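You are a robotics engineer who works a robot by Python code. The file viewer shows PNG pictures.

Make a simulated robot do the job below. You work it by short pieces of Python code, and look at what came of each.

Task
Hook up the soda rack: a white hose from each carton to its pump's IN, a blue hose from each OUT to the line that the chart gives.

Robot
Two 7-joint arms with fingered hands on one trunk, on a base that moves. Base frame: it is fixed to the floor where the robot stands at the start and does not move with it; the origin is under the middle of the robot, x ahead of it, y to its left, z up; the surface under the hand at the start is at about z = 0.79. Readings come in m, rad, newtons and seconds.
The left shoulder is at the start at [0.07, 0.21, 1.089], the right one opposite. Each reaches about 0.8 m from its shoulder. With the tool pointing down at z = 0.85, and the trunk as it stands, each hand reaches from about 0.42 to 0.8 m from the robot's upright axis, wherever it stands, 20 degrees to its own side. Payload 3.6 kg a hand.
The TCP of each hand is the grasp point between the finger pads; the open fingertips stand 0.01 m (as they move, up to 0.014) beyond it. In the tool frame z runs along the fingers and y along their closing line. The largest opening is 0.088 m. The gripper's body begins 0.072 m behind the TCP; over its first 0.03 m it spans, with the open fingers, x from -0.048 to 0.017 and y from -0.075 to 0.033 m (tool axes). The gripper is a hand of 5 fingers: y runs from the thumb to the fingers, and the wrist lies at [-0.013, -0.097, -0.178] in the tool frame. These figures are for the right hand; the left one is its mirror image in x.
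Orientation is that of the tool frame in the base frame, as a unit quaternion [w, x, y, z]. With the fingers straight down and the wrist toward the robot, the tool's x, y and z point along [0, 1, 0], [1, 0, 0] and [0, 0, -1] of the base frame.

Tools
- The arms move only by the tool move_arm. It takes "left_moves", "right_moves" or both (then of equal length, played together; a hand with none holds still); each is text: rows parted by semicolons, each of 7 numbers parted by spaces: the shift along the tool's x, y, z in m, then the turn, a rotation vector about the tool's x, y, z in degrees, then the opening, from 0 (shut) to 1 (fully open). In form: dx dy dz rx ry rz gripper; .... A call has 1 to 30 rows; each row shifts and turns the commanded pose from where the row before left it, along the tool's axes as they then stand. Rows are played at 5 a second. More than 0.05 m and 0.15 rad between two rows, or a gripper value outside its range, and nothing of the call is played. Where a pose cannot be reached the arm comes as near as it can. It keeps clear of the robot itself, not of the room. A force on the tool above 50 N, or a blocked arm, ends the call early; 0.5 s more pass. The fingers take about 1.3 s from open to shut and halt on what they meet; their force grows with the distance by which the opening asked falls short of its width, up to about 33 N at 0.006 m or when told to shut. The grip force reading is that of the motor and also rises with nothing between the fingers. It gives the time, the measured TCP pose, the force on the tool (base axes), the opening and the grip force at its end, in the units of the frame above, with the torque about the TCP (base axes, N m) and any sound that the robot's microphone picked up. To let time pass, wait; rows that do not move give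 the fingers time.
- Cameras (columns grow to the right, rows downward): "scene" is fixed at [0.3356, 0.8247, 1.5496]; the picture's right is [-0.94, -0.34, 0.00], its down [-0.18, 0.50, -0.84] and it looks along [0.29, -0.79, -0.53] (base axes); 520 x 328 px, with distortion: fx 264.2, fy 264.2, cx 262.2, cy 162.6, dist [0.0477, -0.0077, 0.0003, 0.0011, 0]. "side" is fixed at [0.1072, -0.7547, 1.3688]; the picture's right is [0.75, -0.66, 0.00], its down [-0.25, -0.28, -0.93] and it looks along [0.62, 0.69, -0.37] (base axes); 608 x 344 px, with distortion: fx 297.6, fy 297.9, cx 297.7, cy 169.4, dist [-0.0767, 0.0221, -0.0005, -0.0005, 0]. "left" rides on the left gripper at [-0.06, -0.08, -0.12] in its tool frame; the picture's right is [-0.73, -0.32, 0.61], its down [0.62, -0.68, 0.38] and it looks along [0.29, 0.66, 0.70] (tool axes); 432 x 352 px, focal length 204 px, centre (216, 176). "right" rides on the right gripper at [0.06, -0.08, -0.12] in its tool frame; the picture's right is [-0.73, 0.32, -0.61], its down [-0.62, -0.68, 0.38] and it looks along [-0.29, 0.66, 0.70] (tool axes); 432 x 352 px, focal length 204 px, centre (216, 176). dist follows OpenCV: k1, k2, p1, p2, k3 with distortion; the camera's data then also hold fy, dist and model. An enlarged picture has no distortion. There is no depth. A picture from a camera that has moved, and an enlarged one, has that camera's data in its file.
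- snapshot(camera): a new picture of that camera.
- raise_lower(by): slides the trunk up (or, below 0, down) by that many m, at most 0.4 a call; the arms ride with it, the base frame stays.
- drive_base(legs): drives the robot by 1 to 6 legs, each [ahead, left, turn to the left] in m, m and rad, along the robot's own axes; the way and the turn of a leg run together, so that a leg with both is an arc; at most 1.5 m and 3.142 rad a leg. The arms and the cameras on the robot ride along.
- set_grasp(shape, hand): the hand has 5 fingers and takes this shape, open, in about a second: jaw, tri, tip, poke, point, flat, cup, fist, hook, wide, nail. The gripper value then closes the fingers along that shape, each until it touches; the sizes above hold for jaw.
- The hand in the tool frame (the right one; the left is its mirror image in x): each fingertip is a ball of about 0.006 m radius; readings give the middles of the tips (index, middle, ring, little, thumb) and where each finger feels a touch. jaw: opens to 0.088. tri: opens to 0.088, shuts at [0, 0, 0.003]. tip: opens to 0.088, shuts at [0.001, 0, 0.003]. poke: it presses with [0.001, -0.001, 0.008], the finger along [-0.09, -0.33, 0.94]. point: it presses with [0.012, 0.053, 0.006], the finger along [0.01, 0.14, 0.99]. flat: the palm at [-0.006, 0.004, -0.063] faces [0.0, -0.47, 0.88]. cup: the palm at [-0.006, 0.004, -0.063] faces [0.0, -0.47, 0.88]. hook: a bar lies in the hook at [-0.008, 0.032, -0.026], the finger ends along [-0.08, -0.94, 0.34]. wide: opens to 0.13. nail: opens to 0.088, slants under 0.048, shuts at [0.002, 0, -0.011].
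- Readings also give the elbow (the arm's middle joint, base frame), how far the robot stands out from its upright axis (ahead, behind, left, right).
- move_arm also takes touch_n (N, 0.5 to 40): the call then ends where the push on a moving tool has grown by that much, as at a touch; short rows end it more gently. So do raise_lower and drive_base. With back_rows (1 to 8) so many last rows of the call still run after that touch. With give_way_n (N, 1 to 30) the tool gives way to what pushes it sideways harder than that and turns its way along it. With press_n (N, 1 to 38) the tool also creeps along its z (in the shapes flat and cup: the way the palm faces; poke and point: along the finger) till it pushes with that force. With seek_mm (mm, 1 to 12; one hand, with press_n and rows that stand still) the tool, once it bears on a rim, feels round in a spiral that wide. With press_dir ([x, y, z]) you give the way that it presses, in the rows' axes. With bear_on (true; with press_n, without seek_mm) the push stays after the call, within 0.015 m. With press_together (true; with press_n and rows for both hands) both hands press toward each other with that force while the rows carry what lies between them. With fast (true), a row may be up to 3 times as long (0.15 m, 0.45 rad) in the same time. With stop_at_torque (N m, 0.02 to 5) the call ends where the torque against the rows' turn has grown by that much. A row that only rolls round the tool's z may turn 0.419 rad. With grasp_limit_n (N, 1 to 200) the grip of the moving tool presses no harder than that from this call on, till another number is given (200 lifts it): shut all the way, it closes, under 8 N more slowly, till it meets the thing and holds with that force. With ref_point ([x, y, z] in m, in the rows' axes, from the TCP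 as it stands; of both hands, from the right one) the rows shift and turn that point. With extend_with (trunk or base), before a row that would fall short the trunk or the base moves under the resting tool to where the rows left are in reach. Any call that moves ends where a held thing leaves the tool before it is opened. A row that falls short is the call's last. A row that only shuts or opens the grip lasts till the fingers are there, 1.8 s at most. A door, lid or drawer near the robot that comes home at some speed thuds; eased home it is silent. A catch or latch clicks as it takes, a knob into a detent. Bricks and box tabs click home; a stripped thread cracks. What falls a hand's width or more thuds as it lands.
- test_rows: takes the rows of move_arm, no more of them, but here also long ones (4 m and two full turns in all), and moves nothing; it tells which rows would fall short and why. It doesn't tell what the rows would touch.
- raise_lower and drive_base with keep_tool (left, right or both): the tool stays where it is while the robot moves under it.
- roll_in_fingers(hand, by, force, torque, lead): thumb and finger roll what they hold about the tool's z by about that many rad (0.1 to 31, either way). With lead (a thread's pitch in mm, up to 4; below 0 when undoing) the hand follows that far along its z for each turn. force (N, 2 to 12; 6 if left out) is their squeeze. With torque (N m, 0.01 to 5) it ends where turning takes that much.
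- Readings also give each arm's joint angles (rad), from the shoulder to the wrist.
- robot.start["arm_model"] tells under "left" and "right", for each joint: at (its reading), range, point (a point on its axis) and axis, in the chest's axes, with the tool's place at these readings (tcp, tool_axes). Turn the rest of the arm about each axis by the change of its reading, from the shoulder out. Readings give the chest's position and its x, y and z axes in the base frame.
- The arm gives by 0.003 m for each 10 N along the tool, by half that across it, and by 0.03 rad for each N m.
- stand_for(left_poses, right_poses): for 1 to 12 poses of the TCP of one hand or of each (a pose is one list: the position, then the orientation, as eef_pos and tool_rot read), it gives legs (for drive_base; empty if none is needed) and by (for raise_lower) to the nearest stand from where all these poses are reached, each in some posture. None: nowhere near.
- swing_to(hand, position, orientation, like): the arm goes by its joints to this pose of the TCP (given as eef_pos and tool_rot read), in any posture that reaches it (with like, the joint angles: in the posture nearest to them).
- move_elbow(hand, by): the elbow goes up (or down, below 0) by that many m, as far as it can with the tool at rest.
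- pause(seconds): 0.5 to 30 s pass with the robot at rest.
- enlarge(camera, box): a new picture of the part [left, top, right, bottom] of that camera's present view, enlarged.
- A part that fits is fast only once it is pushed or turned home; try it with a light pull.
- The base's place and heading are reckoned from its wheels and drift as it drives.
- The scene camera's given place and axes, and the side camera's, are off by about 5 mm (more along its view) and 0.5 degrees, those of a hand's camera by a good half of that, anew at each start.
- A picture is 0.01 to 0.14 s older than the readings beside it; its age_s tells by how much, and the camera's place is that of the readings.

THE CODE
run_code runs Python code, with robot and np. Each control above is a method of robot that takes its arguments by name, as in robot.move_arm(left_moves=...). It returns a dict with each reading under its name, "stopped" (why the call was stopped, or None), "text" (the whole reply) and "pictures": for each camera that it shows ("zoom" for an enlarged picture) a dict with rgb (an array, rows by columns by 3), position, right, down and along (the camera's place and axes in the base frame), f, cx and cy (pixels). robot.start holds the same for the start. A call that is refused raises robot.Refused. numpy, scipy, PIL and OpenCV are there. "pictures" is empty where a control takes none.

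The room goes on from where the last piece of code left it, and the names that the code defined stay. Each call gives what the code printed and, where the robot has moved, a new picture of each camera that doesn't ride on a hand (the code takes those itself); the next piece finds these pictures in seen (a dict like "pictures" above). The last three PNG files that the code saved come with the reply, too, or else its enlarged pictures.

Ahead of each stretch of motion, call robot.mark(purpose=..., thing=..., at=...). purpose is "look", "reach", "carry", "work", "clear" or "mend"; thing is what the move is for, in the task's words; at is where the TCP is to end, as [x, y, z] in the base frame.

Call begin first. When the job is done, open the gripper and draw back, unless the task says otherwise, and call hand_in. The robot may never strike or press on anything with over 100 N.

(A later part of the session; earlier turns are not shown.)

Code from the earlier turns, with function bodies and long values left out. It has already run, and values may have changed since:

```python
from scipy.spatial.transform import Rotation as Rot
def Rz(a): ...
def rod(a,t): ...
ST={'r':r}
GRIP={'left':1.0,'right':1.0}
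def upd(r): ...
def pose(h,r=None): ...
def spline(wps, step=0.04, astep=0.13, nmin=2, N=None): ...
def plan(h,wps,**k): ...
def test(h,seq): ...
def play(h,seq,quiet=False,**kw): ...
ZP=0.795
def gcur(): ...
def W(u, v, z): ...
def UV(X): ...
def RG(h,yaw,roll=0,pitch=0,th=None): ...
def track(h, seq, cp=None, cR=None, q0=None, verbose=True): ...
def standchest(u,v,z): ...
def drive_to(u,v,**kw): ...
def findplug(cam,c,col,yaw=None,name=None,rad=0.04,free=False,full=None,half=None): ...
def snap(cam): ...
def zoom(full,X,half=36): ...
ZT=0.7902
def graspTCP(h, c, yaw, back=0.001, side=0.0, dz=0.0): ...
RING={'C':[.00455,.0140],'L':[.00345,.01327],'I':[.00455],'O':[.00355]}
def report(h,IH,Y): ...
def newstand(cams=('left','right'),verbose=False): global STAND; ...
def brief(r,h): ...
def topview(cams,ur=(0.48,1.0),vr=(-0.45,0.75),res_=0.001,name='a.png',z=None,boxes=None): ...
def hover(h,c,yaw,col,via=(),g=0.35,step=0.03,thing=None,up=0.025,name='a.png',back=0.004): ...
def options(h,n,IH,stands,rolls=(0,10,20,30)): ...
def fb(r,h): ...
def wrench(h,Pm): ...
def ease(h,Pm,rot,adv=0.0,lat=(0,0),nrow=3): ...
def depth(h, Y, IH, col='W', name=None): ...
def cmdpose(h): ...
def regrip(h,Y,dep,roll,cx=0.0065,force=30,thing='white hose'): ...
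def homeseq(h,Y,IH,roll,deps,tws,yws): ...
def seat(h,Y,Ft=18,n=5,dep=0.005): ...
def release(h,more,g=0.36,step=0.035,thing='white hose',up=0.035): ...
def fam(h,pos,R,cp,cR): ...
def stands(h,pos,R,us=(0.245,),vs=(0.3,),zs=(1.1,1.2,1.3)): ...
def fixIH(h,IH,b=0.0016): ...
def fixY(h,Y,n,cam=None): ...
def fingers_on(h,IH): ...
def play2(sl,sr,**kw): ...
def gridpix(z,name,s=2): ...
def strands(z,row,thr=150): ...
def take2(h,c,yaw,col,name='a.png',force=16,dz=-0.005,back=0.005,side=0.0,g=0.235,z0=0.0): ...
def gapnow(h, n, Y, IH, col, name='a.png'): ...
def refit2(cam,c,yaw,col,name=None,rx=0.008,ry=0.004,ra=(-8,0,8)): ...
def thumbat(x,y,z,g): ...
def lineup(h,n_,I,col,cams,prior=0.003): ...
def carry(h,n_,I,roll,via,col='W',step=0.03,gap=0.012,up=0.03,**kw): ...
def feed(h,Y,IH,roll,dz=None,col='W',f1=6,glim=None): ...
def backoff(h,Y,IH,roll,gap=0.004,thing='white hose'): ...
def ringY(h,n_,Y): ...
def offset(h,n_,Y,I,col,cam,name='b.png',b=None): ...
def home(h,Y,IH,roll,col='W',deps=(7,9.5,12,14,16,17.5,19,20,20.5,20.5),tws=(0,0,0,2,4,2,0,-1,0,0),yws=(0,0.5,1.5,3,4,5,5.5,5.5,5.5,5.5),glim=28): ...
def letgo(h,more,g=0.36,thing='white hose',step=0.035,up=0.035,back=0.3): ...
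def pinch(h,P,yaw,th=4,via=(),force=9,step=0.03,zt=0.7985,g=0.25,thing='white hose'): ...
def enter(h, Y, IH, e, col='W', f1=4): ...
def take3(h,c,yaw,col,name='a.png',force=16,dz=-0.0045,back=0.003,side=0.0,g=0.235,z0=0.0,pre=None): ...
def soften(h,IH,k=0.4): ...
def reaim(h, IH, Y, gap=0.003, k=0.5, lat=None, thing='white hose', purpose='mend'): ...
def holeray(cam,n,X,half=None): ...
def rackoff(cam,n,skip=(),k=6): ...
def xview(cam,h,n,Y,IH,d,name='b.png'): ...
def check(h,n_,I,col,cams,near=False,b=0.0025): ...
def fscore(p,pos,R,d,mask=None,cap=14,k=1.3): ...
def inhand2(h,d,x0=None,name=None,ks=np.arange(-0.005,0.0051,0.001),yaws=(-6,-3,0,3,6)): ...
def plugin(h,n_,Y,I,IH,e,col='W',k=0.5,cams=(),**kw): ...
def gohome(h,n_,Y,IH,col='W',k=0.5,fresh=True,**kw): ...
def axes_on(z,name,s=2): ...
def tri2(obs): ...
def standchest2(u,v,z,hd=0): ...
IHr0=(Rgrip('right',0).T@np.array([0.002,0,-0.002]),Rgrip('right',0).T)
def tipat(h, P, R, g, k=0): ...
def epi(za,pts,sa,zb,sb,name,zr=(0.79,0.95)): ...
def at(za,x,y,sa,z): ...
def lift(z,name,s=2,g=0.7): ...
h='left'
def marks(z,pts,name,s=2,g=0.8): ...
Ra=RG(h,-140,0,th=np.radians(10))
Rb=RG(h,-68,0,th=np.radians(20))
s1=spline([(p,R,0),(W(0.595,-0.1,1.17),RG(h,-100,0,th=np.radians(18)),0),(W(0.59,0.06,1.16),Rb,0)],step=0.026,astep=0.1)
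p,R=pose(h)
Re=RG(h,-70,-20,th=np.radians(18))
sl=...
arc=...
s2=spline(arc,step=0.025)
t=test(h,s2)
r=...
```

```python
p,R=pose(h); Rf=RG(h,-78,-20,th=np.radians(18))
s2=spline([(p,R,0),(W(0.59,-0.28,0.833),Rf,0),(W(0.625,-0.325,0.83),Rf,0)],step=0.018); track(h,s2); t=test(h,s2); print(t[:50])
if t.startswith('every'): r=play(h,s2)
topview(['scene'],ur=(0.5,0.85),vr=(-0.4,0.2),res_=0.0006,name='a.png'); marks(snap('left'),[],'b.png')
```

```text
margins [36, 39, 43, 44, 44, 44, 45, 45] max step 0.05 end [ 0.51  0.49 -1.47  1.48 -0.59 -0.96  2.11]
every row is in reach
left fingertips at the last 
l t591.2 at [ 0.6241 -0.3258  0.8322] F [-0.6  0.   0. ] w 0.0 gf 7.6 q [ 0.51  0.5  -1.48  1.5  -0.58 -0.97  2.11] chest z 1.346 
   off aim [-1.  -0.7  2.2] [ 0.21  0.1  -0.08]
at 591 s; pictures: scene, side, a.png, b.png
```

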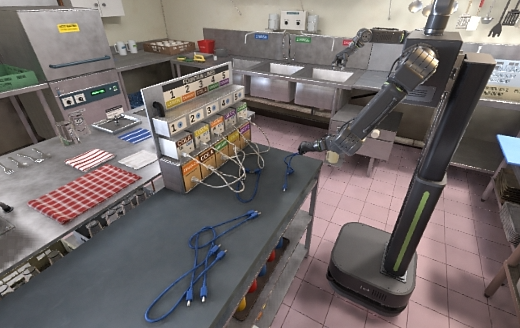

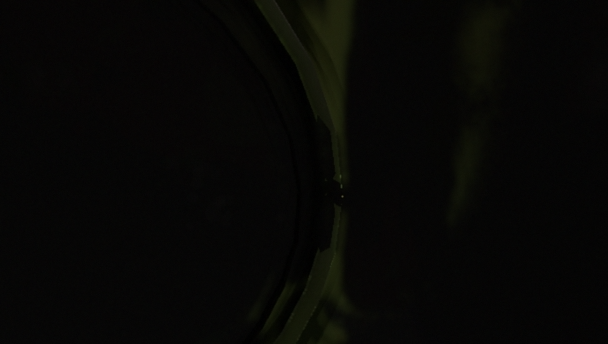

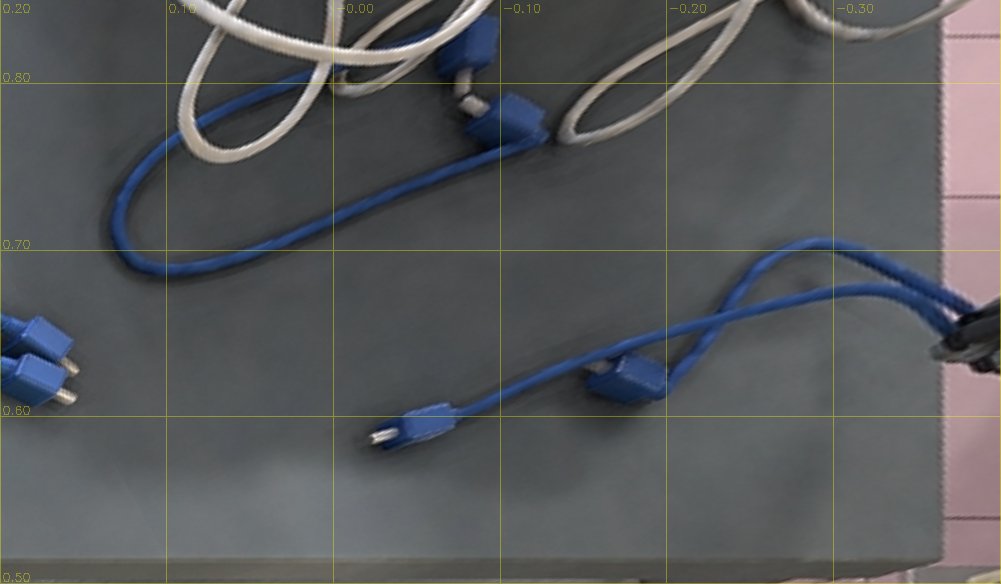

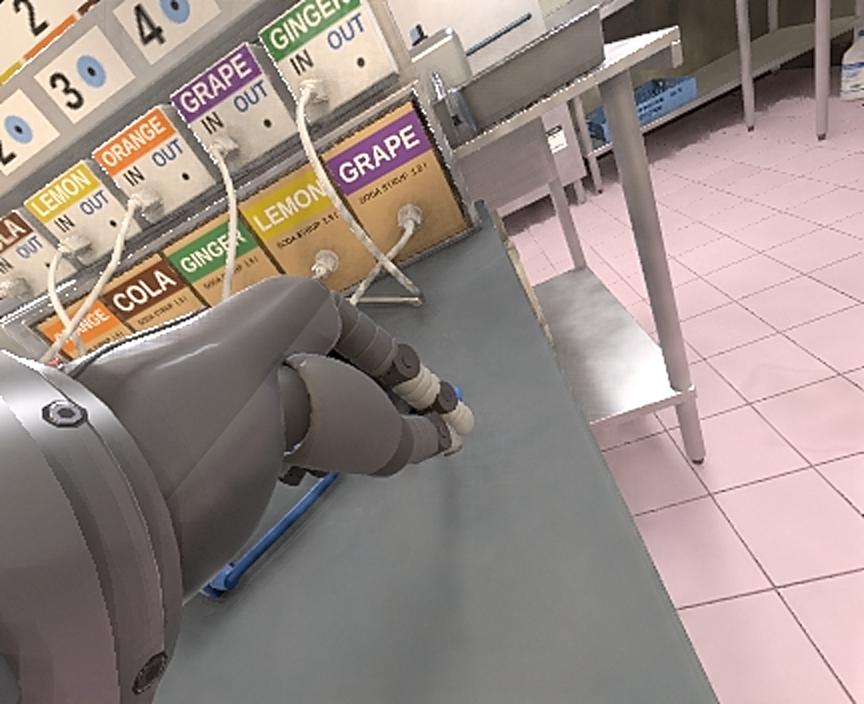

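```python
robot.mark(purpose='clear',thing='blue hose',at=pose(h)[0].round(3).tolist())
r=upd(robot.set_grasp(shape='cup',hand='left')); brief(r,h); print(r['left_fingertips']); GRIP[h]=1.0
marks(zoom(snap('scene'),W(0.64,-0.24,0.82),36),[],'a.png'); marks(snap('left'),[],'b.png')
```

```text
l t592.1 at [ 0.6239 -0.3259  0.8321] F [ 0.5 -0.5  0.3] w 0.0474 gf 0.1 q [ 0.51  0.5  -1.48  1.5  -0.59 -0.97  2.11] chest z 1.346 
[[-0.017, 0.0763, -0.0157], [0.0087, 0.0901, -0.0168], [0.0322, 0.0791, -0.0172], [0.0526, 0.0547, -0.0224], [-0.0457, 0.0325, -0.0266]]
at 593 s; pictures: scene, side, a.png, b.png
```

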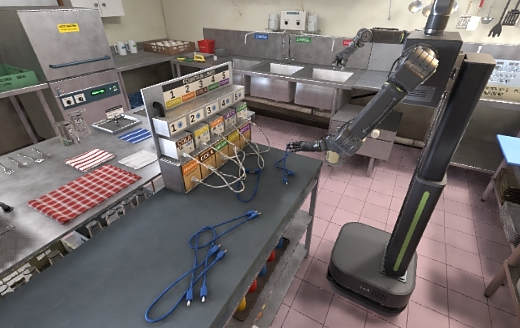

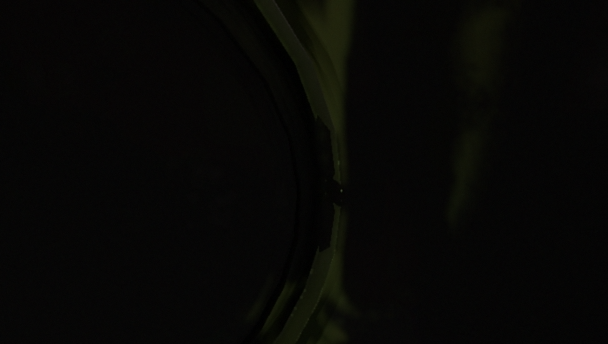

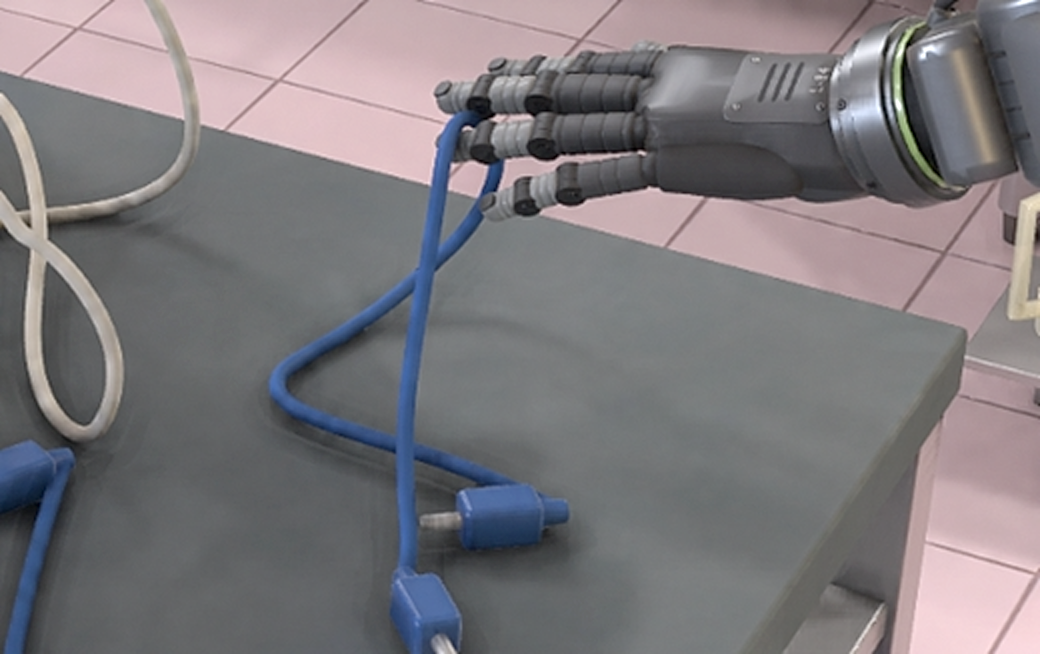

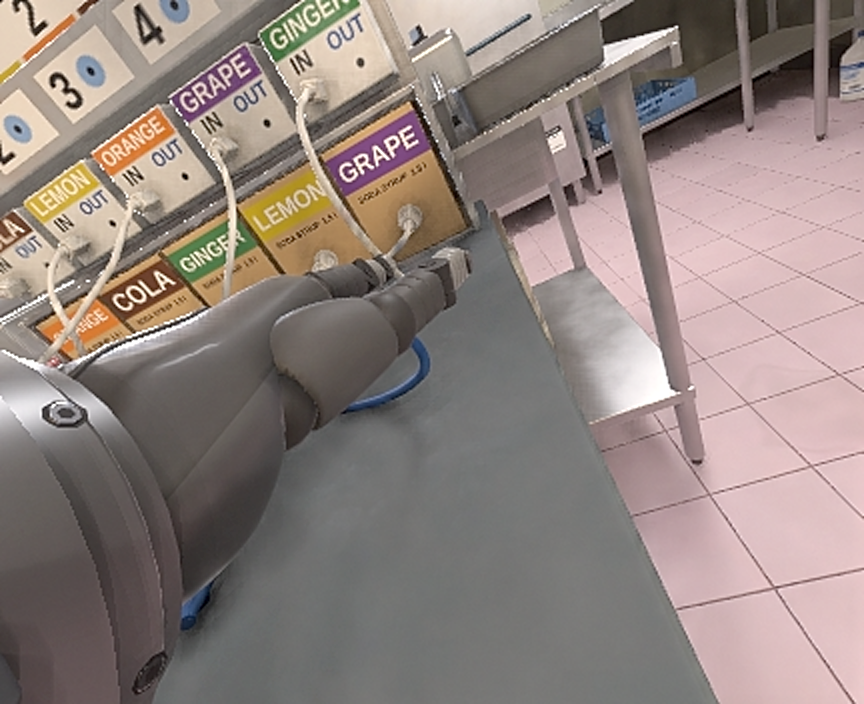

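```python
p,R=pose(h); tips=np.array(ST['r']['left_fingertips']); tr=p+R@tips[2]; print(UV(tr))
Rg_=RG(h,-78,38,th=np.radians(8)); Rm=Rot.from_matrix([R,Rg_]).mean().as_matrix(); u0,v0,_=UV(tr)
wp=[(p,R,1.0),(W(u0-0.008,v0,0.835)-Rm@tips[2],Rm,1.0),(W(u0-0.02,v0,0.818)-Rg_@tips[2],Rg_,1.0),(W(u0-0.045,v0,0.86)-Rg_@tips[2],Rg_,1.0)]
seq=spline(wp,step=0.02,astep=0.12); print('lowest tip',min((s[0]+tips@s[1].T)[:,2].min() for s in seq)); track(h,seq); t=test(h,seq); print(t[:50])
if t.startswith('every'): r=play(h,seq)
marks(zoom(snap('scene'),W(0.64,-0.24,0.82),36),[],'a.png'); marks(snap('left'),[],'b.png')
```

```text
[ 0.6872 -0.276   0.8652]
lowest tip 0.8114231237757512
margins [44, 45, 44, 44, 43, 42, 39, 35, 34, 32, 33, 30, 29] max step 0.2 end [ 1.06  0.53 -1.66  1.52  1.17 -1.12  1.37]
every row is in reach
left fingertips at the last 
l t595.8 at [ 0.5839 -0.3239  0.8996] F [-0.1  0.7 -0.4] w 0.0589 gf 0.0 q [ 0.92  0.53 -1.46  1.53  1.07 -1.23  1.31] chest z 1.345 
   off aim [ 3.1 -0.3  0.8] [-0.16 -0.09 -0.34]
at 596 s; pictures: scene, side, a.png, b.png
```

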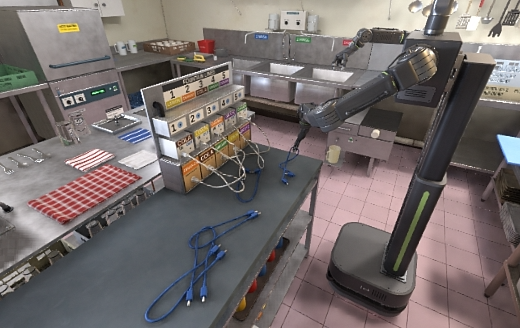

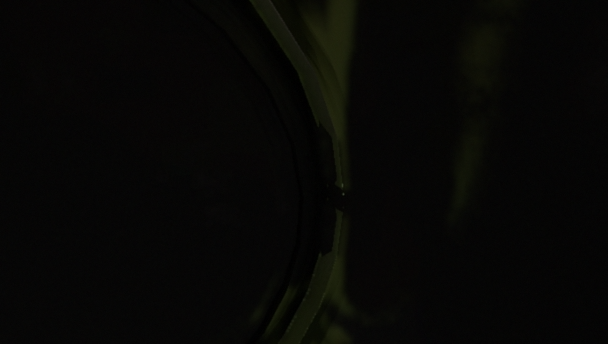

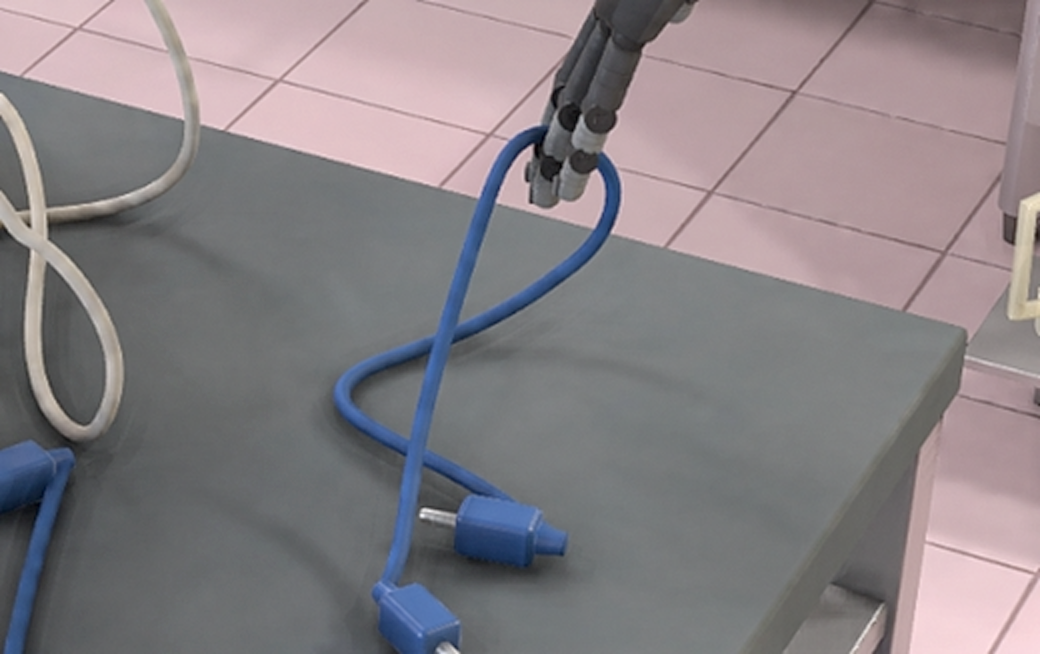

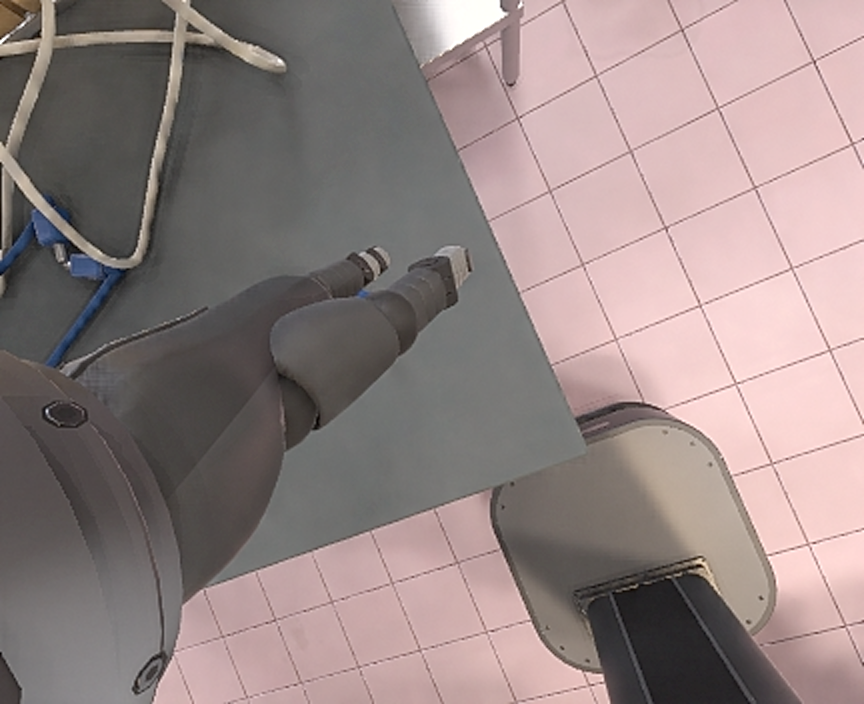

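```python
p,R=pose(h); tips=np.array(ST['r']['left_fingertips']); P=p+tips@R.T; print(np.array([UV(q) for q in P]).round(3))
marks(zoom(snap('scene'),P[2]+[0,0,0.01],14),list(P),'a.png',g=0.7); print(ST['r'].get('left_touch'))
```

```text
[[ 0.665 -0.321  0.869]
 [ 0.664 -0.296  0.859]
 [ 0.654 -0.274  0.863]
 [ 0.637 -0.254  0.88 ]
 [ 0.639 -0.354  0.907]]
None
at 596 s; pictures: a.png
```

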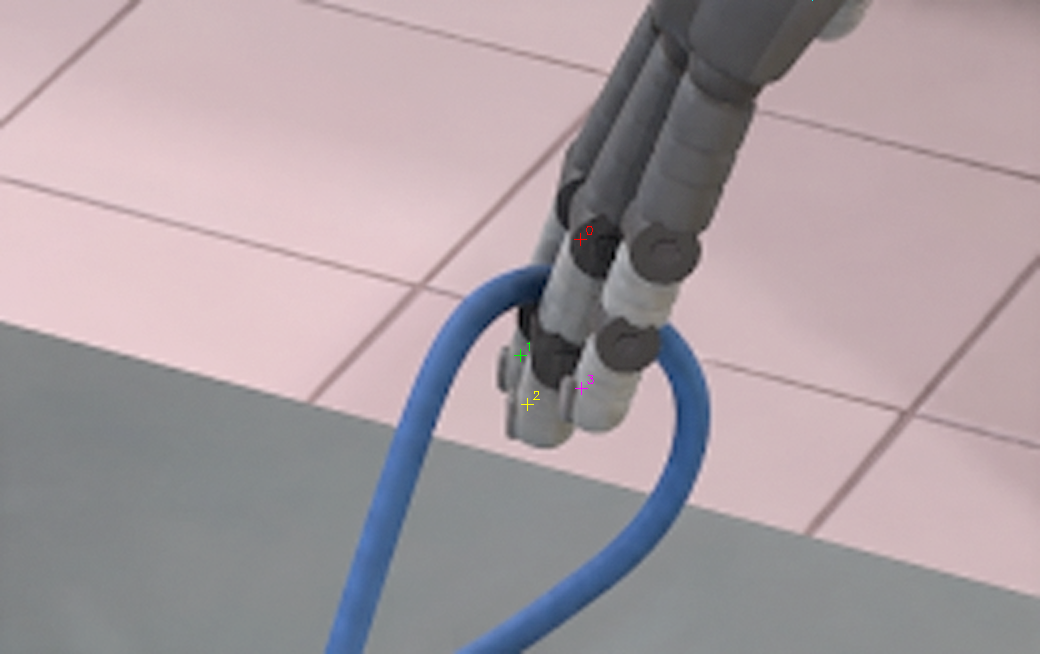

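```python
p,R=pose(h); fd=R@np.array([0.05,0.80,0.60]); fd/=np.linalg.norm(fd); print(Rz(-gcur()[2])@fd)
seq=spline([(p,R,1.0),(p-fd*0.04,R,1.0)],step=0.014); track(h,seq); t=test(h,seq); print(t[:50])
if t.startswith('every'): r=play(h,seq)
marks(zoom(snap('scene'),W(0.64,-0.22,0.84),40),[],'a.png')
```

```text
[ 0.2634  0.0169 -0.9645]
margins [24, 27, 30, 34, 33] max step 0.12 end [ 1.25  0.57 -1.82  1.66  1.28 -1.08  1.47]
every row is in reach
left fingertips at the last 
l t597.3 at [ 0.572  -0.3234  0.9384] F [-0.  -0.4 -0.7] w 0.0589 gf 0.0 q [ 1.07  0.59 -1.57  1.68  1.15 -1.23  1.43] chest z 1.345 
   off aim [-1.1  1.4  0.2] [0.05 0.01 0.15]
at 598 s; pictures: scene, side, a.png
```

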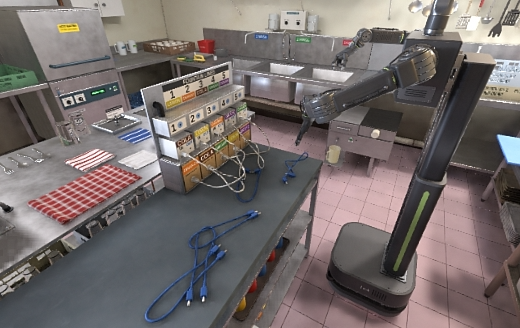

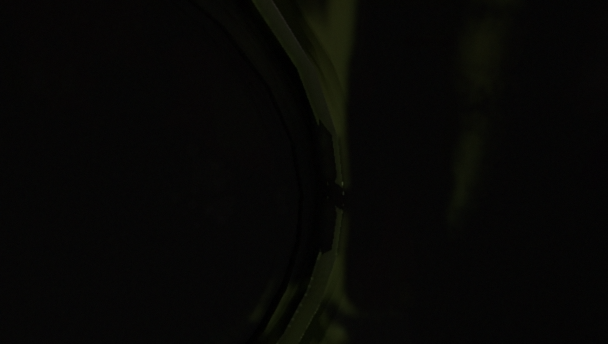

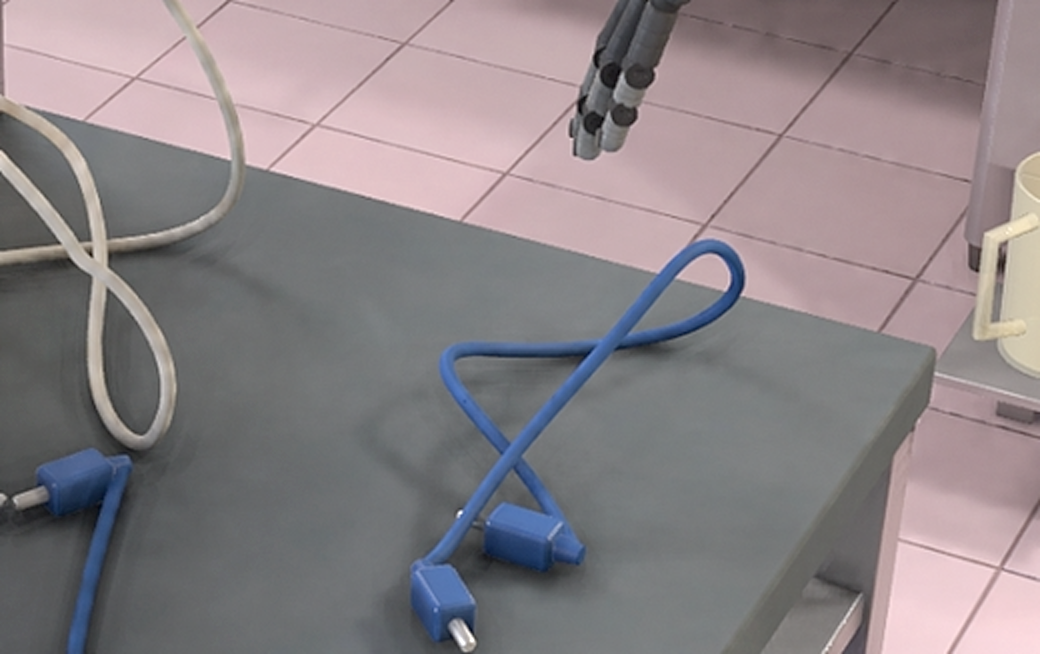

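```python
c,yaw=findplug('scene',W(0.60,-0.075,ZP),'B',yaw=np.radians(145)+gcur()[2],name='a.png',rad=0.02); BD1=(c,yaw)
pg,Rg=graspTCP('right',c,yaw,back=0.003)
stands('right',pg,Rg,us=(0.245,),vs=(-0.1,-0.05,0.0,0.05),zs=(1.25,1.3,1.345))
options('right','O5',IHr0,[(0.245,v,z) for v in(-0.1,-0.05,0.0) for z in(1.25,1.3,1.345)],rolls=(10,18))
options('right','L4',IHr0,[(0.245,v,z) for v in(0.0,0.08) for z in(1.3,1.345)],rolls=(10,18,26))
```

```text
plug B scene [ 0.6026 -0.0749  0.7987] yaw 116.7 moved [ 2.6 -0.3  0. ] score 20 
u 0.245 z 1.25 {-0.1: 0.44, -0.05: 0.39, 0.0: 0.37, 0.05: 0.38}
u 0.245 z 1.3 {-0.1: 0.59, -0.05: 0.54, 0.0: 0.52, 0.05: 0.53}
u 0.245 z 1.345 {-0.1: 0.74, -0.05: 0.7, 0.0: 0.68, 0.05: 0.69}
(0.245, -0.1, 1.25) {10: [0.24, 0.27], 18: [0.28, 0.3]}
(0.245, -0.1, 1.3) {10: [0.24, 0.19], 18: [0.28, 0.22]}
(0.245, -0.1, 1.345) {10: [0.25, -5], 18: [0.3, 0.08]}
(0.245, -0.05, 1.25) {10: [0.27, 0.29], 18: [0.35, 0.3]}
(0.245, -0.05, 1.3) {10: [0.29, 0.21], 18: [0.35, 0.23]}
(0.245, -0.05, 1.345) {10: [0.31, 0.05], 18: [0.37, 0.09]}
(0.245, 0.0, 1.25) {10: [0.32, 0.28], 18: [0.36, 0.27]}
(0.245, 0.0, 1.3) {10: [0.34, 0.2], 18: [0.43, 0.19]}
(0.245, 0.0, 1.345) {10: [0.37, 0.01], 18: [0.43, 0.02]}
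(0.245, 0.0, 1.3) {10: [0.2, 0.18], 18: [0.27, 0.21], 26: [0.31, 0.23]}
(0.245, 0.0, 1.345) {10: [0.23, 0.13], 18: [0.29, 0.18], 26: [0.35, 0.2]}
(0.245, 0.08, 1.3) {10: [0.24, 0.24], 18: [0.29, 0.24], 26: [0.35, 0.23]}
(0.245, 0.08, 1.345) {10: [0.26, 0.2], 18: [0.33, 0.21], 26: [0.41, 0.2]}
at 598 s; pictures: a.png
```

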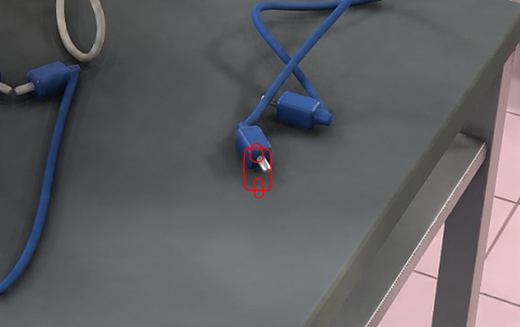

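```python
h='left'; r=upd(robot.set_grasp(shape='tri',hand='left')); GRIP[h]=1.0
seq=plan(h,[(W(0.575,-0.28,1.07),RG(h,-110,15,th=np.radians(18)),0.6),(W(0.575,-0.23,1.17),RG(h,-138,0,th=np.radians(22)),0.35)],step=0.04,astep=0.14); track(h,seq); t=test(h,seq); print(t[:100])
if t.startswith('every'):
    r=play(h,seq)
    robot.mark(purpose='reach',thing='blue hose',at=pg.round(3).tolist())
    r=upd(robot.raise_lower(by=-0.055)); r=drive_to(0.245,-0.04); brief(r,'left'); brief(r,'right')
    newstand()
    marks(snap('left'),[],'a.png'); marks(snap('right'),[c],'b.png'); marks(zoom(snap('side'),W(0.6,-0.12,0.8),51),[c],'c.png',s=1.6)
```

```text
margins [24, 26, 30, 30, 31, 33, 34, 33, 36, 37, 36] max step 0.21 end [ 1.13  1.17 -1.1   2.04  1.81 -1.05  0.05]
every row is in reach
left fingertips at the last pose, as now bent (base frame): [[0.548, -0.357, 1
l t601.3 at [ 0.5727 -0.2328  1.1693] F [-0.8  0.1  0. ] w 0.0291 gf 0.1 q [ 1.27  1.19 -1.27  2.06  1.83 -0.98  0.05] chest z 1.348 
   off aim [-2.7 -2.4 -0.7] [-0.07 -0.15 -0.14]
drove [0.1   0.354] 0 now [ 0.245 -0.038  1.293] hd -0.0065 [0.23, -0.0696, -0.163] t 605.5 
l t605.5 at [0.6737 0.1202 1.1143] F [-0.2 -0.3  0.3] w 0.0308 gf 0.1 q [ 1.3   1.19 -1.31  2.06  1.84 -0.96  0.04] chest z 1.293 
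r t605.5 at [ 0.6942 -0.3683  1.142 ] F [0.2 0.1 0.2] w 0.0321 gf 0.0 q [ 1.88  1.6  -1.82  2.09  1.57 -0.95  0.86] chest z 1.293 
left ['L2', 'O3', 'L3', 'O4', 'L4', 'O5', 'L5']
right ['O2', 'O3', 'L3', 'O4', 'L4', 'O5', 'L5']
stand 6 rack moved [0.5 1.5 1.1] base at [ 0.245 -0.039  1.293]
at 605 s; pictures: scene, side, a.png, b.png, c.png
```

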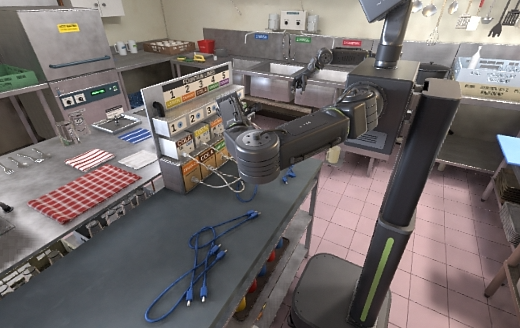

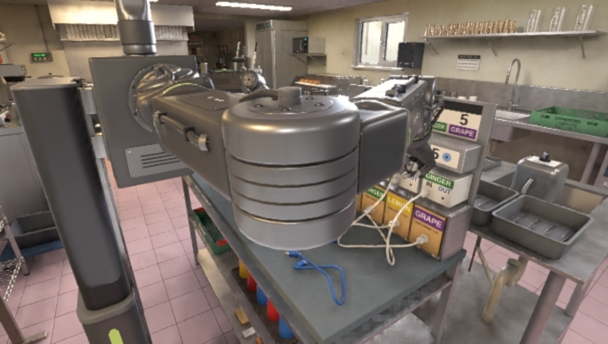

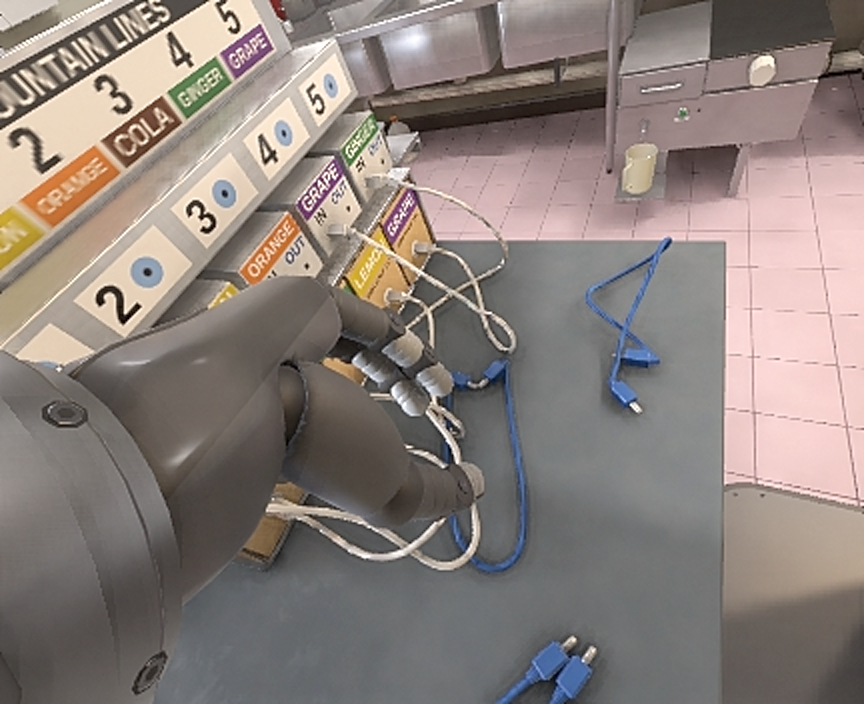

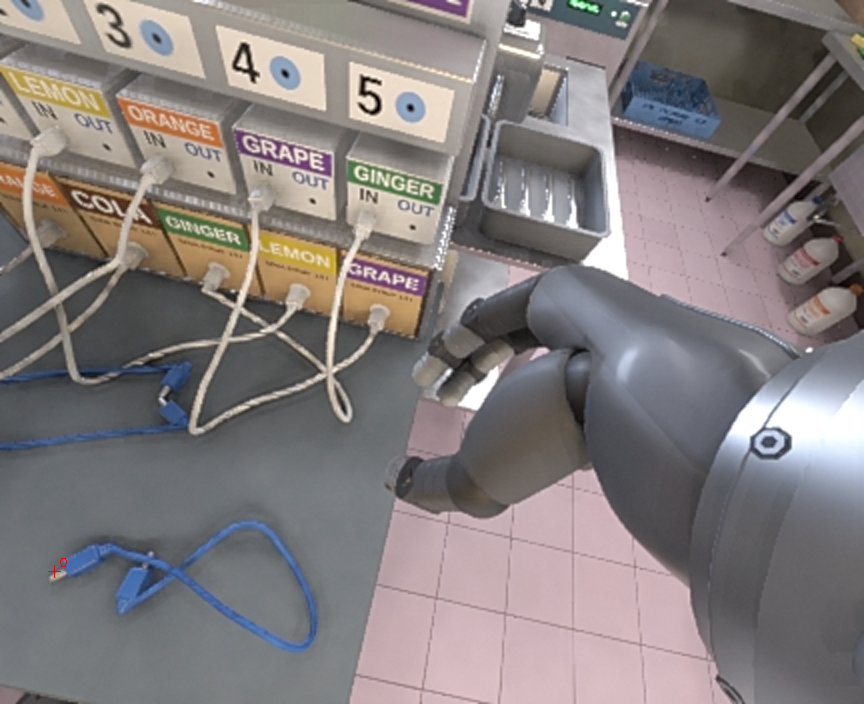

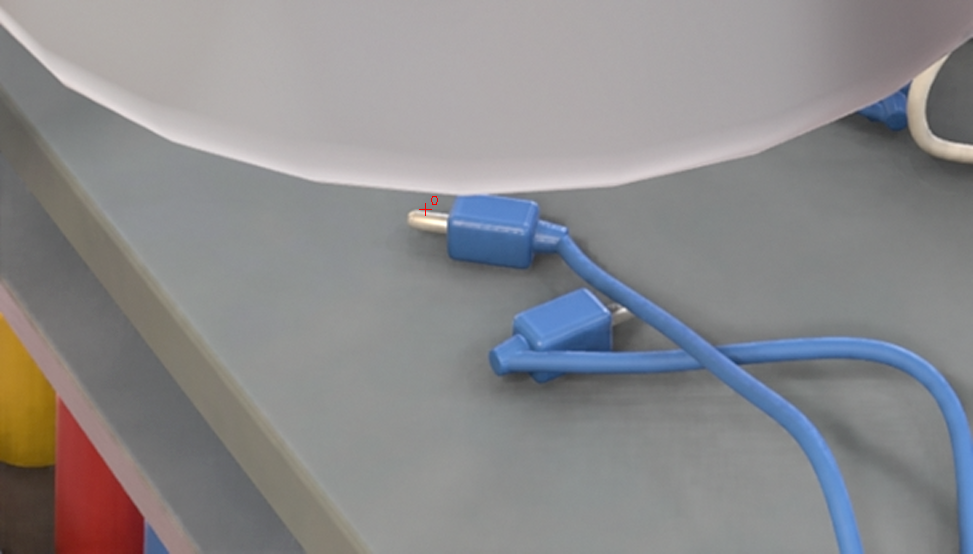

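```python
c,yaw=findplug('left',W(0.613,-0.095,ZP),'B',yaw=np.radians(138)+gcur()[2],name='b.png',rad=0.02,free=True); c[2]=ZP
h='right'
res=hover(h,c,yaw,'B',via=[(W(0.66,-0.22,0.98),RG(h,115),0.35)],back=0.003,step=0.035)
```

```text
plug B left [ 0.6165 -0.0968  0.7975] yaw 133.9 moved [ 3.2 -2.3 -1.2] score 60 roll,pitch [-3.2 -4. ] score 60
margins [41, 39, 38, 37, 38, 39, 42, 45, 49, 55, 59, 61, 62, 63] max step 1.65 end [ 0.29  0.66 -0.89  1.72  1.17 -0.78 -0.09]
r t608.7 at [ 0.621  -0.1022  0.8295] F [-0.7  0.5  0. ] w 0.0321 gf 0.0 q [ 1.14  0.72 -2.09  1.71  1.18 -0.1   0.52] chest z 1.297 
   off aim [ 1.5 -2.5  1. ] [ 0.17  0.33 -0.2 ]
refit [ 0.6171 -0.0981  0.7987] yaw 135.4 moved [ 0.4 -1.4  0. ] score 48
at 609 s; pictures: scene, side, b.png, a.png
```

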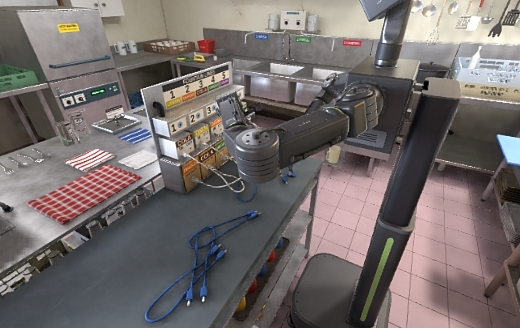

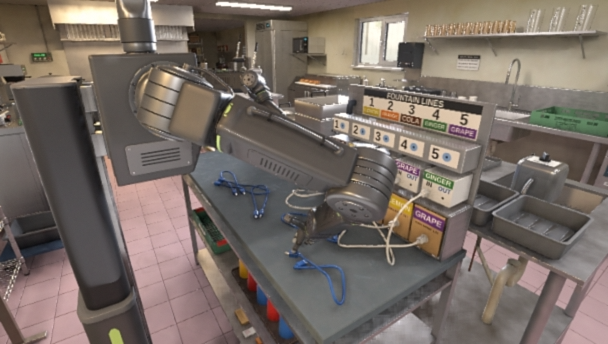

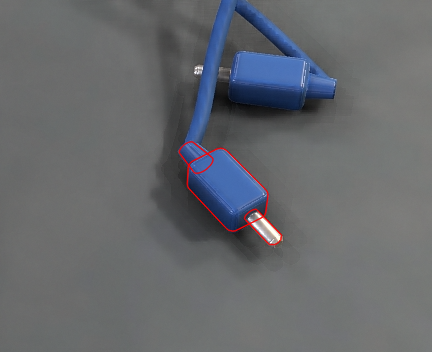

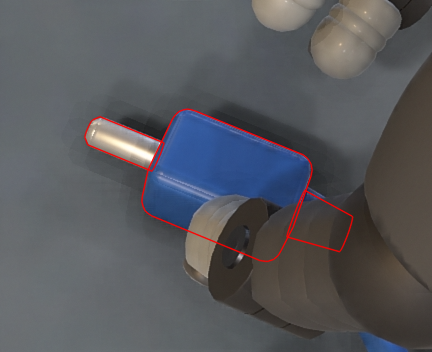

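```python
c,yaw,_=res
I=take3(h,c,yaw,'B')
```

```text
r t611.5 at [ 0.6213 -0.1     0.8029] F [ 1.7  2.9 11.7] w 0.0162 gf 11.2 q [ 1.17  0.62 -2.22  1.61  1.25  0.03  0.48] chest z 1.294 
    {'right_touch': [None, [-9, 10, 9], None, None, [0, -10, 3]]}
   off aim [1.7 1.  3.9] [ 0.29 -0.75  0.11]
in hand: c [ 3.2  1.5 -2.6] rot [1.3 0.3 0.4] scores [95, 70, 86, 95, 95]
   depth bias vs table 1.9
   tips in plug frame (index,middle,thumb) [[4.2, -14.6, 5.4], [-7.4, -12.4, 0.0], [-2.3, 14.5, 2.4]]
at 612 s; pictures: scene, side, a.png
```

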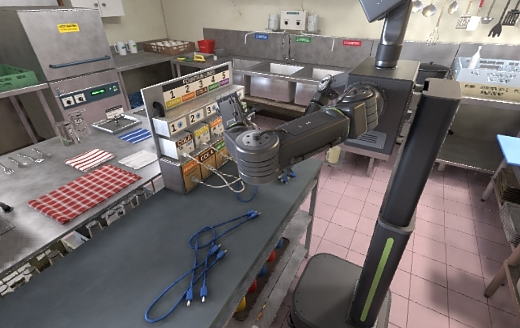

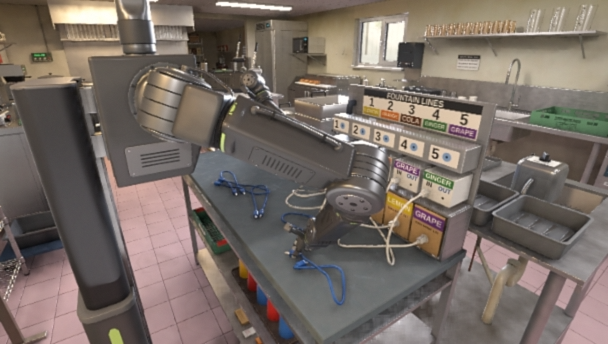

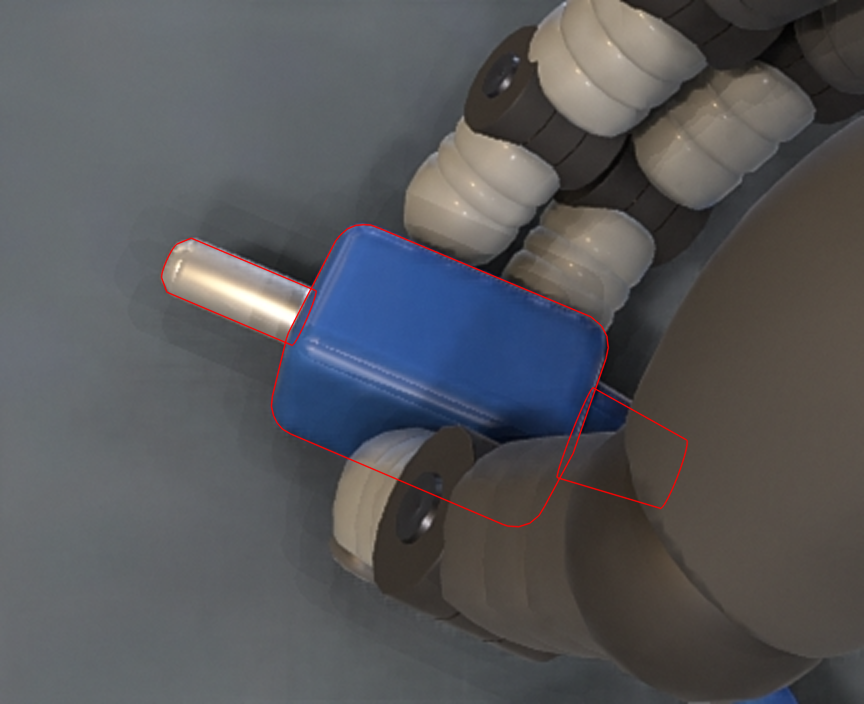

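```python
print(RING)
r=carry(h,'O5',I,15,[(W(0.66,-0.2,0.92),RG(h,105),0),(W(0.78,-0.37,1.0),RG(h,45,10),0)],col='B',gap=0.008)
if r is not None: I,IH,Y,e=check(h,'O5',I,'B',('left','scene'))
```

```text
{'C': [0.00455, 0.014], 'L': [0.00345, 0.01327], 'I': [0.00455], 'O': [0.00355]}
margins [25, 32, 46, 62, 59, 53, 49, 46, 44, 44, 44, 46, 49, 53, 57, 61, 52, 47, 41, 36, 32, 30, 30, 32, 34] max step 0.23 end [ 1.55  0.44 -2.09  0.97  1.21 -1.07  2.56]
r t617.2 at [ 0.9425 -0.3211  0.9869] F [-0.1 -0.5 -0.3] w 0.0125 gf 11.1 q [ 1.3   0.5  -1.52  1.    0.81 -1.3   2.43] chest z 1.294 
    {'right_touch': [[6, 7, 3], [-6, 7, 3], None, None, [-1, -10, 1]]}
   off aim [ 1.1  2.7 -0.3] [-0.3   0.26  0.34]
in hand: c [ 1.6  1.9 -5.1] rot [ 0.4 -4.5  2.2] scores [81, 63, 55, 55, 79]
   rack right ['L5'] [-1.3 -0.6 -0.2] res 0.1
   rack left ['O4', 'L5', 'L4'] [0.4 0.2 0. ] res 0.4
xview left shift -0.7 nose down 0.6 tip sd 0.9 score 44 median 27
xview scene shift 0.6 nose down 0.7 tip sd 3.1 score 38 median 29
tip-socket [-7.6  5.   0.4] axis deg [0.8 4.2]
   tips in plug frame (index,middle,thumb) [[5.0, -13.0, 3.4], [-6.2, -13.4, -0.9], [-0.7, 11.9, 1.7]]
tip-socket [-7.7  5.5  1.8] axis deg [0.8 4.3]
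at 617 s; pictures: scene, side, a.png, b.png, c.png
```

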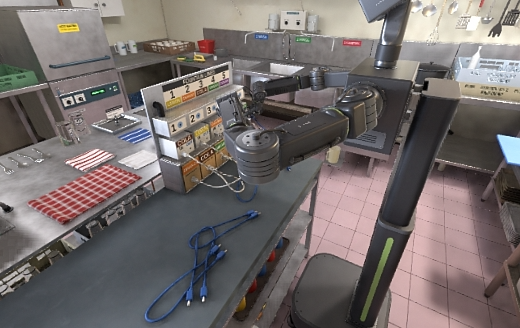

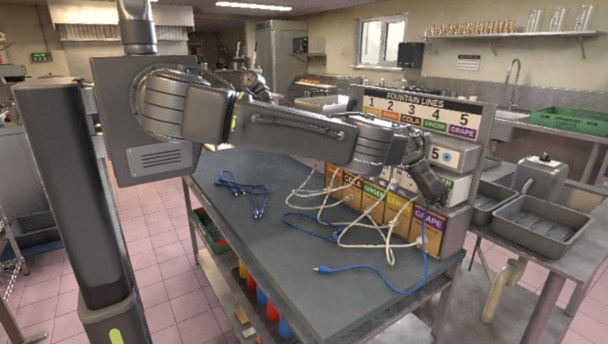

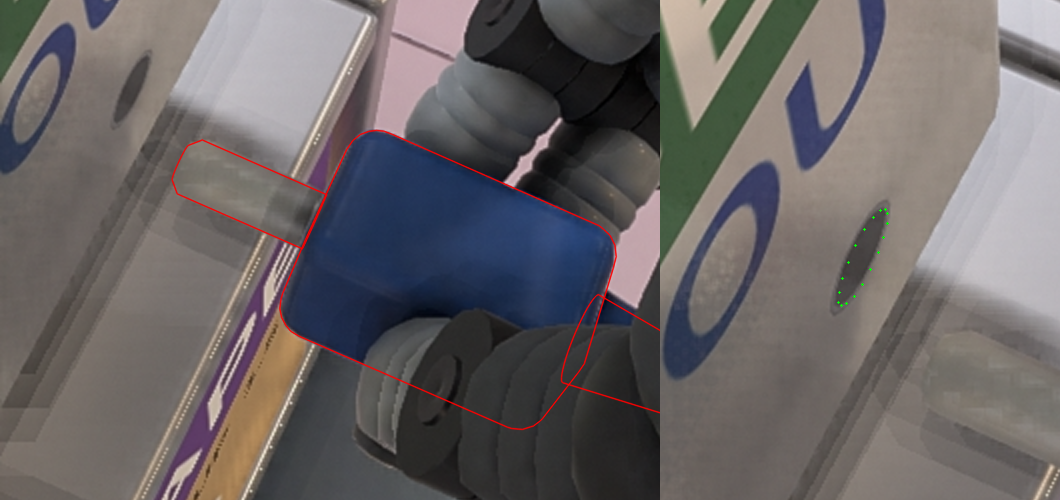

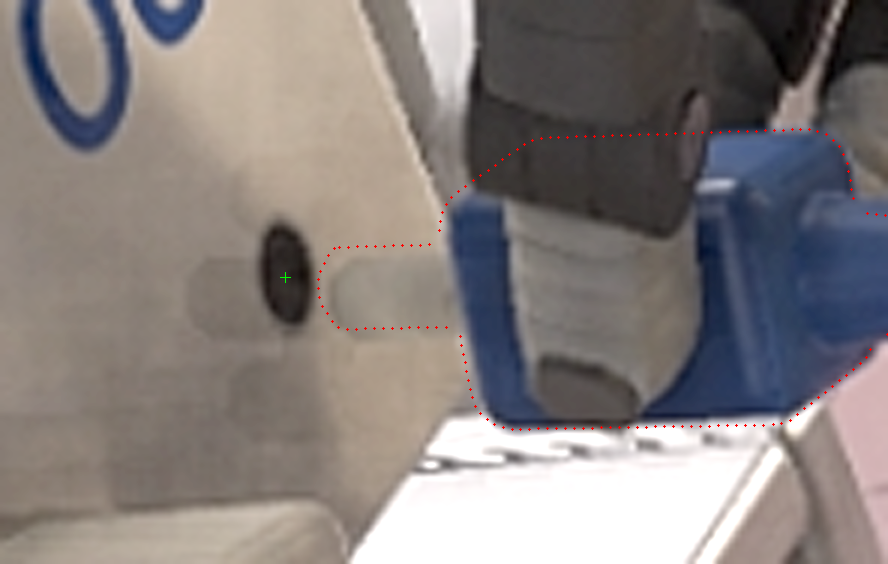

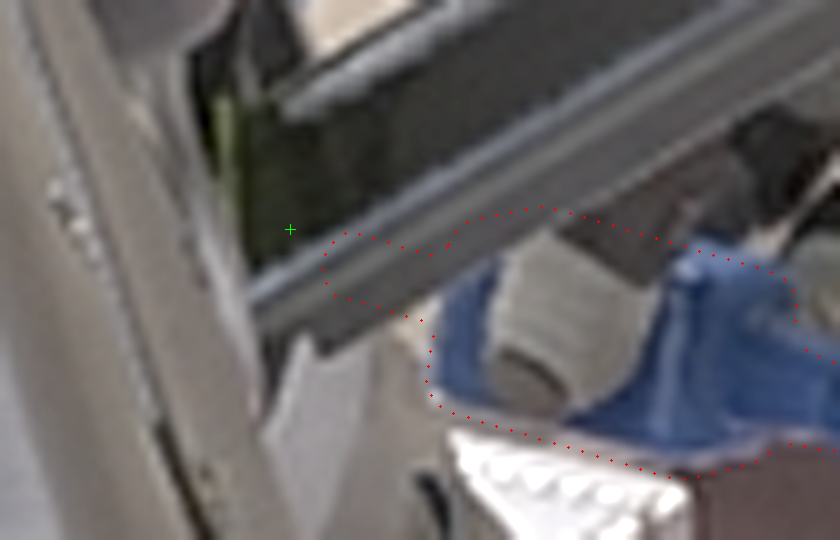

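```python
def nose(h,IH,deg,shift=0.0):
    s=1 if h=='right' else -1; hv=IH[0]-np.array([0.06*s,-0.08,-0.12]); hv/=np.linalg.norm(hv); ax=np.cross(IH[1][:,0],hv); ax/=np.linalg.norm(ax)
    return IH[0]+hv*shift*0.001,rod(ax,np.radians(deg))@IH[1]
IH=nose(h,IH,1.4); report(h,IH,Y)
r=reaim(h,IH,Y,gap=0.003,k=0.6,thing='blue hose',purpose='carry')
I,IH,Y,e=check(h,'O5',I,'B',('left',),near=False)
```

```text
tip-socket [-7.6  5.3  1.1] axis deg [0.5 3. ]
r t618.3 at [ 0.947  -0.3264  0.9869] F [-0.6  0.3  0.7] w 0.013 gf 11.0 q [ 1.31  0.46 -1.51  0.91  0.83 -1.3   2.37] chest z 1.294 
    {'right_touch': [[6, 8, 3], [-7, 7, 2], None, None, [-1, -10, 1]]}
   off aim [-0.1 -0.1  0.2] [-0.34 -0.06 -0.16]
in hand: c [ 3.   3.9 -7.1] rot [-0.5 -9.1  5.2] scores [88, 65, 75, 51, 88]
Traceback (most recent call last):
  File "code251", line 6, in <module>
    I,IH,Y,e=check(h,'O5',I,'B',('left',),near=False)
             ~~~~~^^^^^^^^^^^^^^^^^^^^^^^^^^^^^^^^^^^
  File "code171", line 23, in check
    Y2=X+rackoff(h,n_,skip=(n_,) if near else ()); nn,l=rackdirs(gcur())
       ~^~~~~~~~~~~~~~~~~~~~~~~~~~~~~~~~~~~~~~~~~
TypeError: unsupported operand type(s) for +: 'float' and 'NoneType'
at 618 s; pictures: scene, side, a.png
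```

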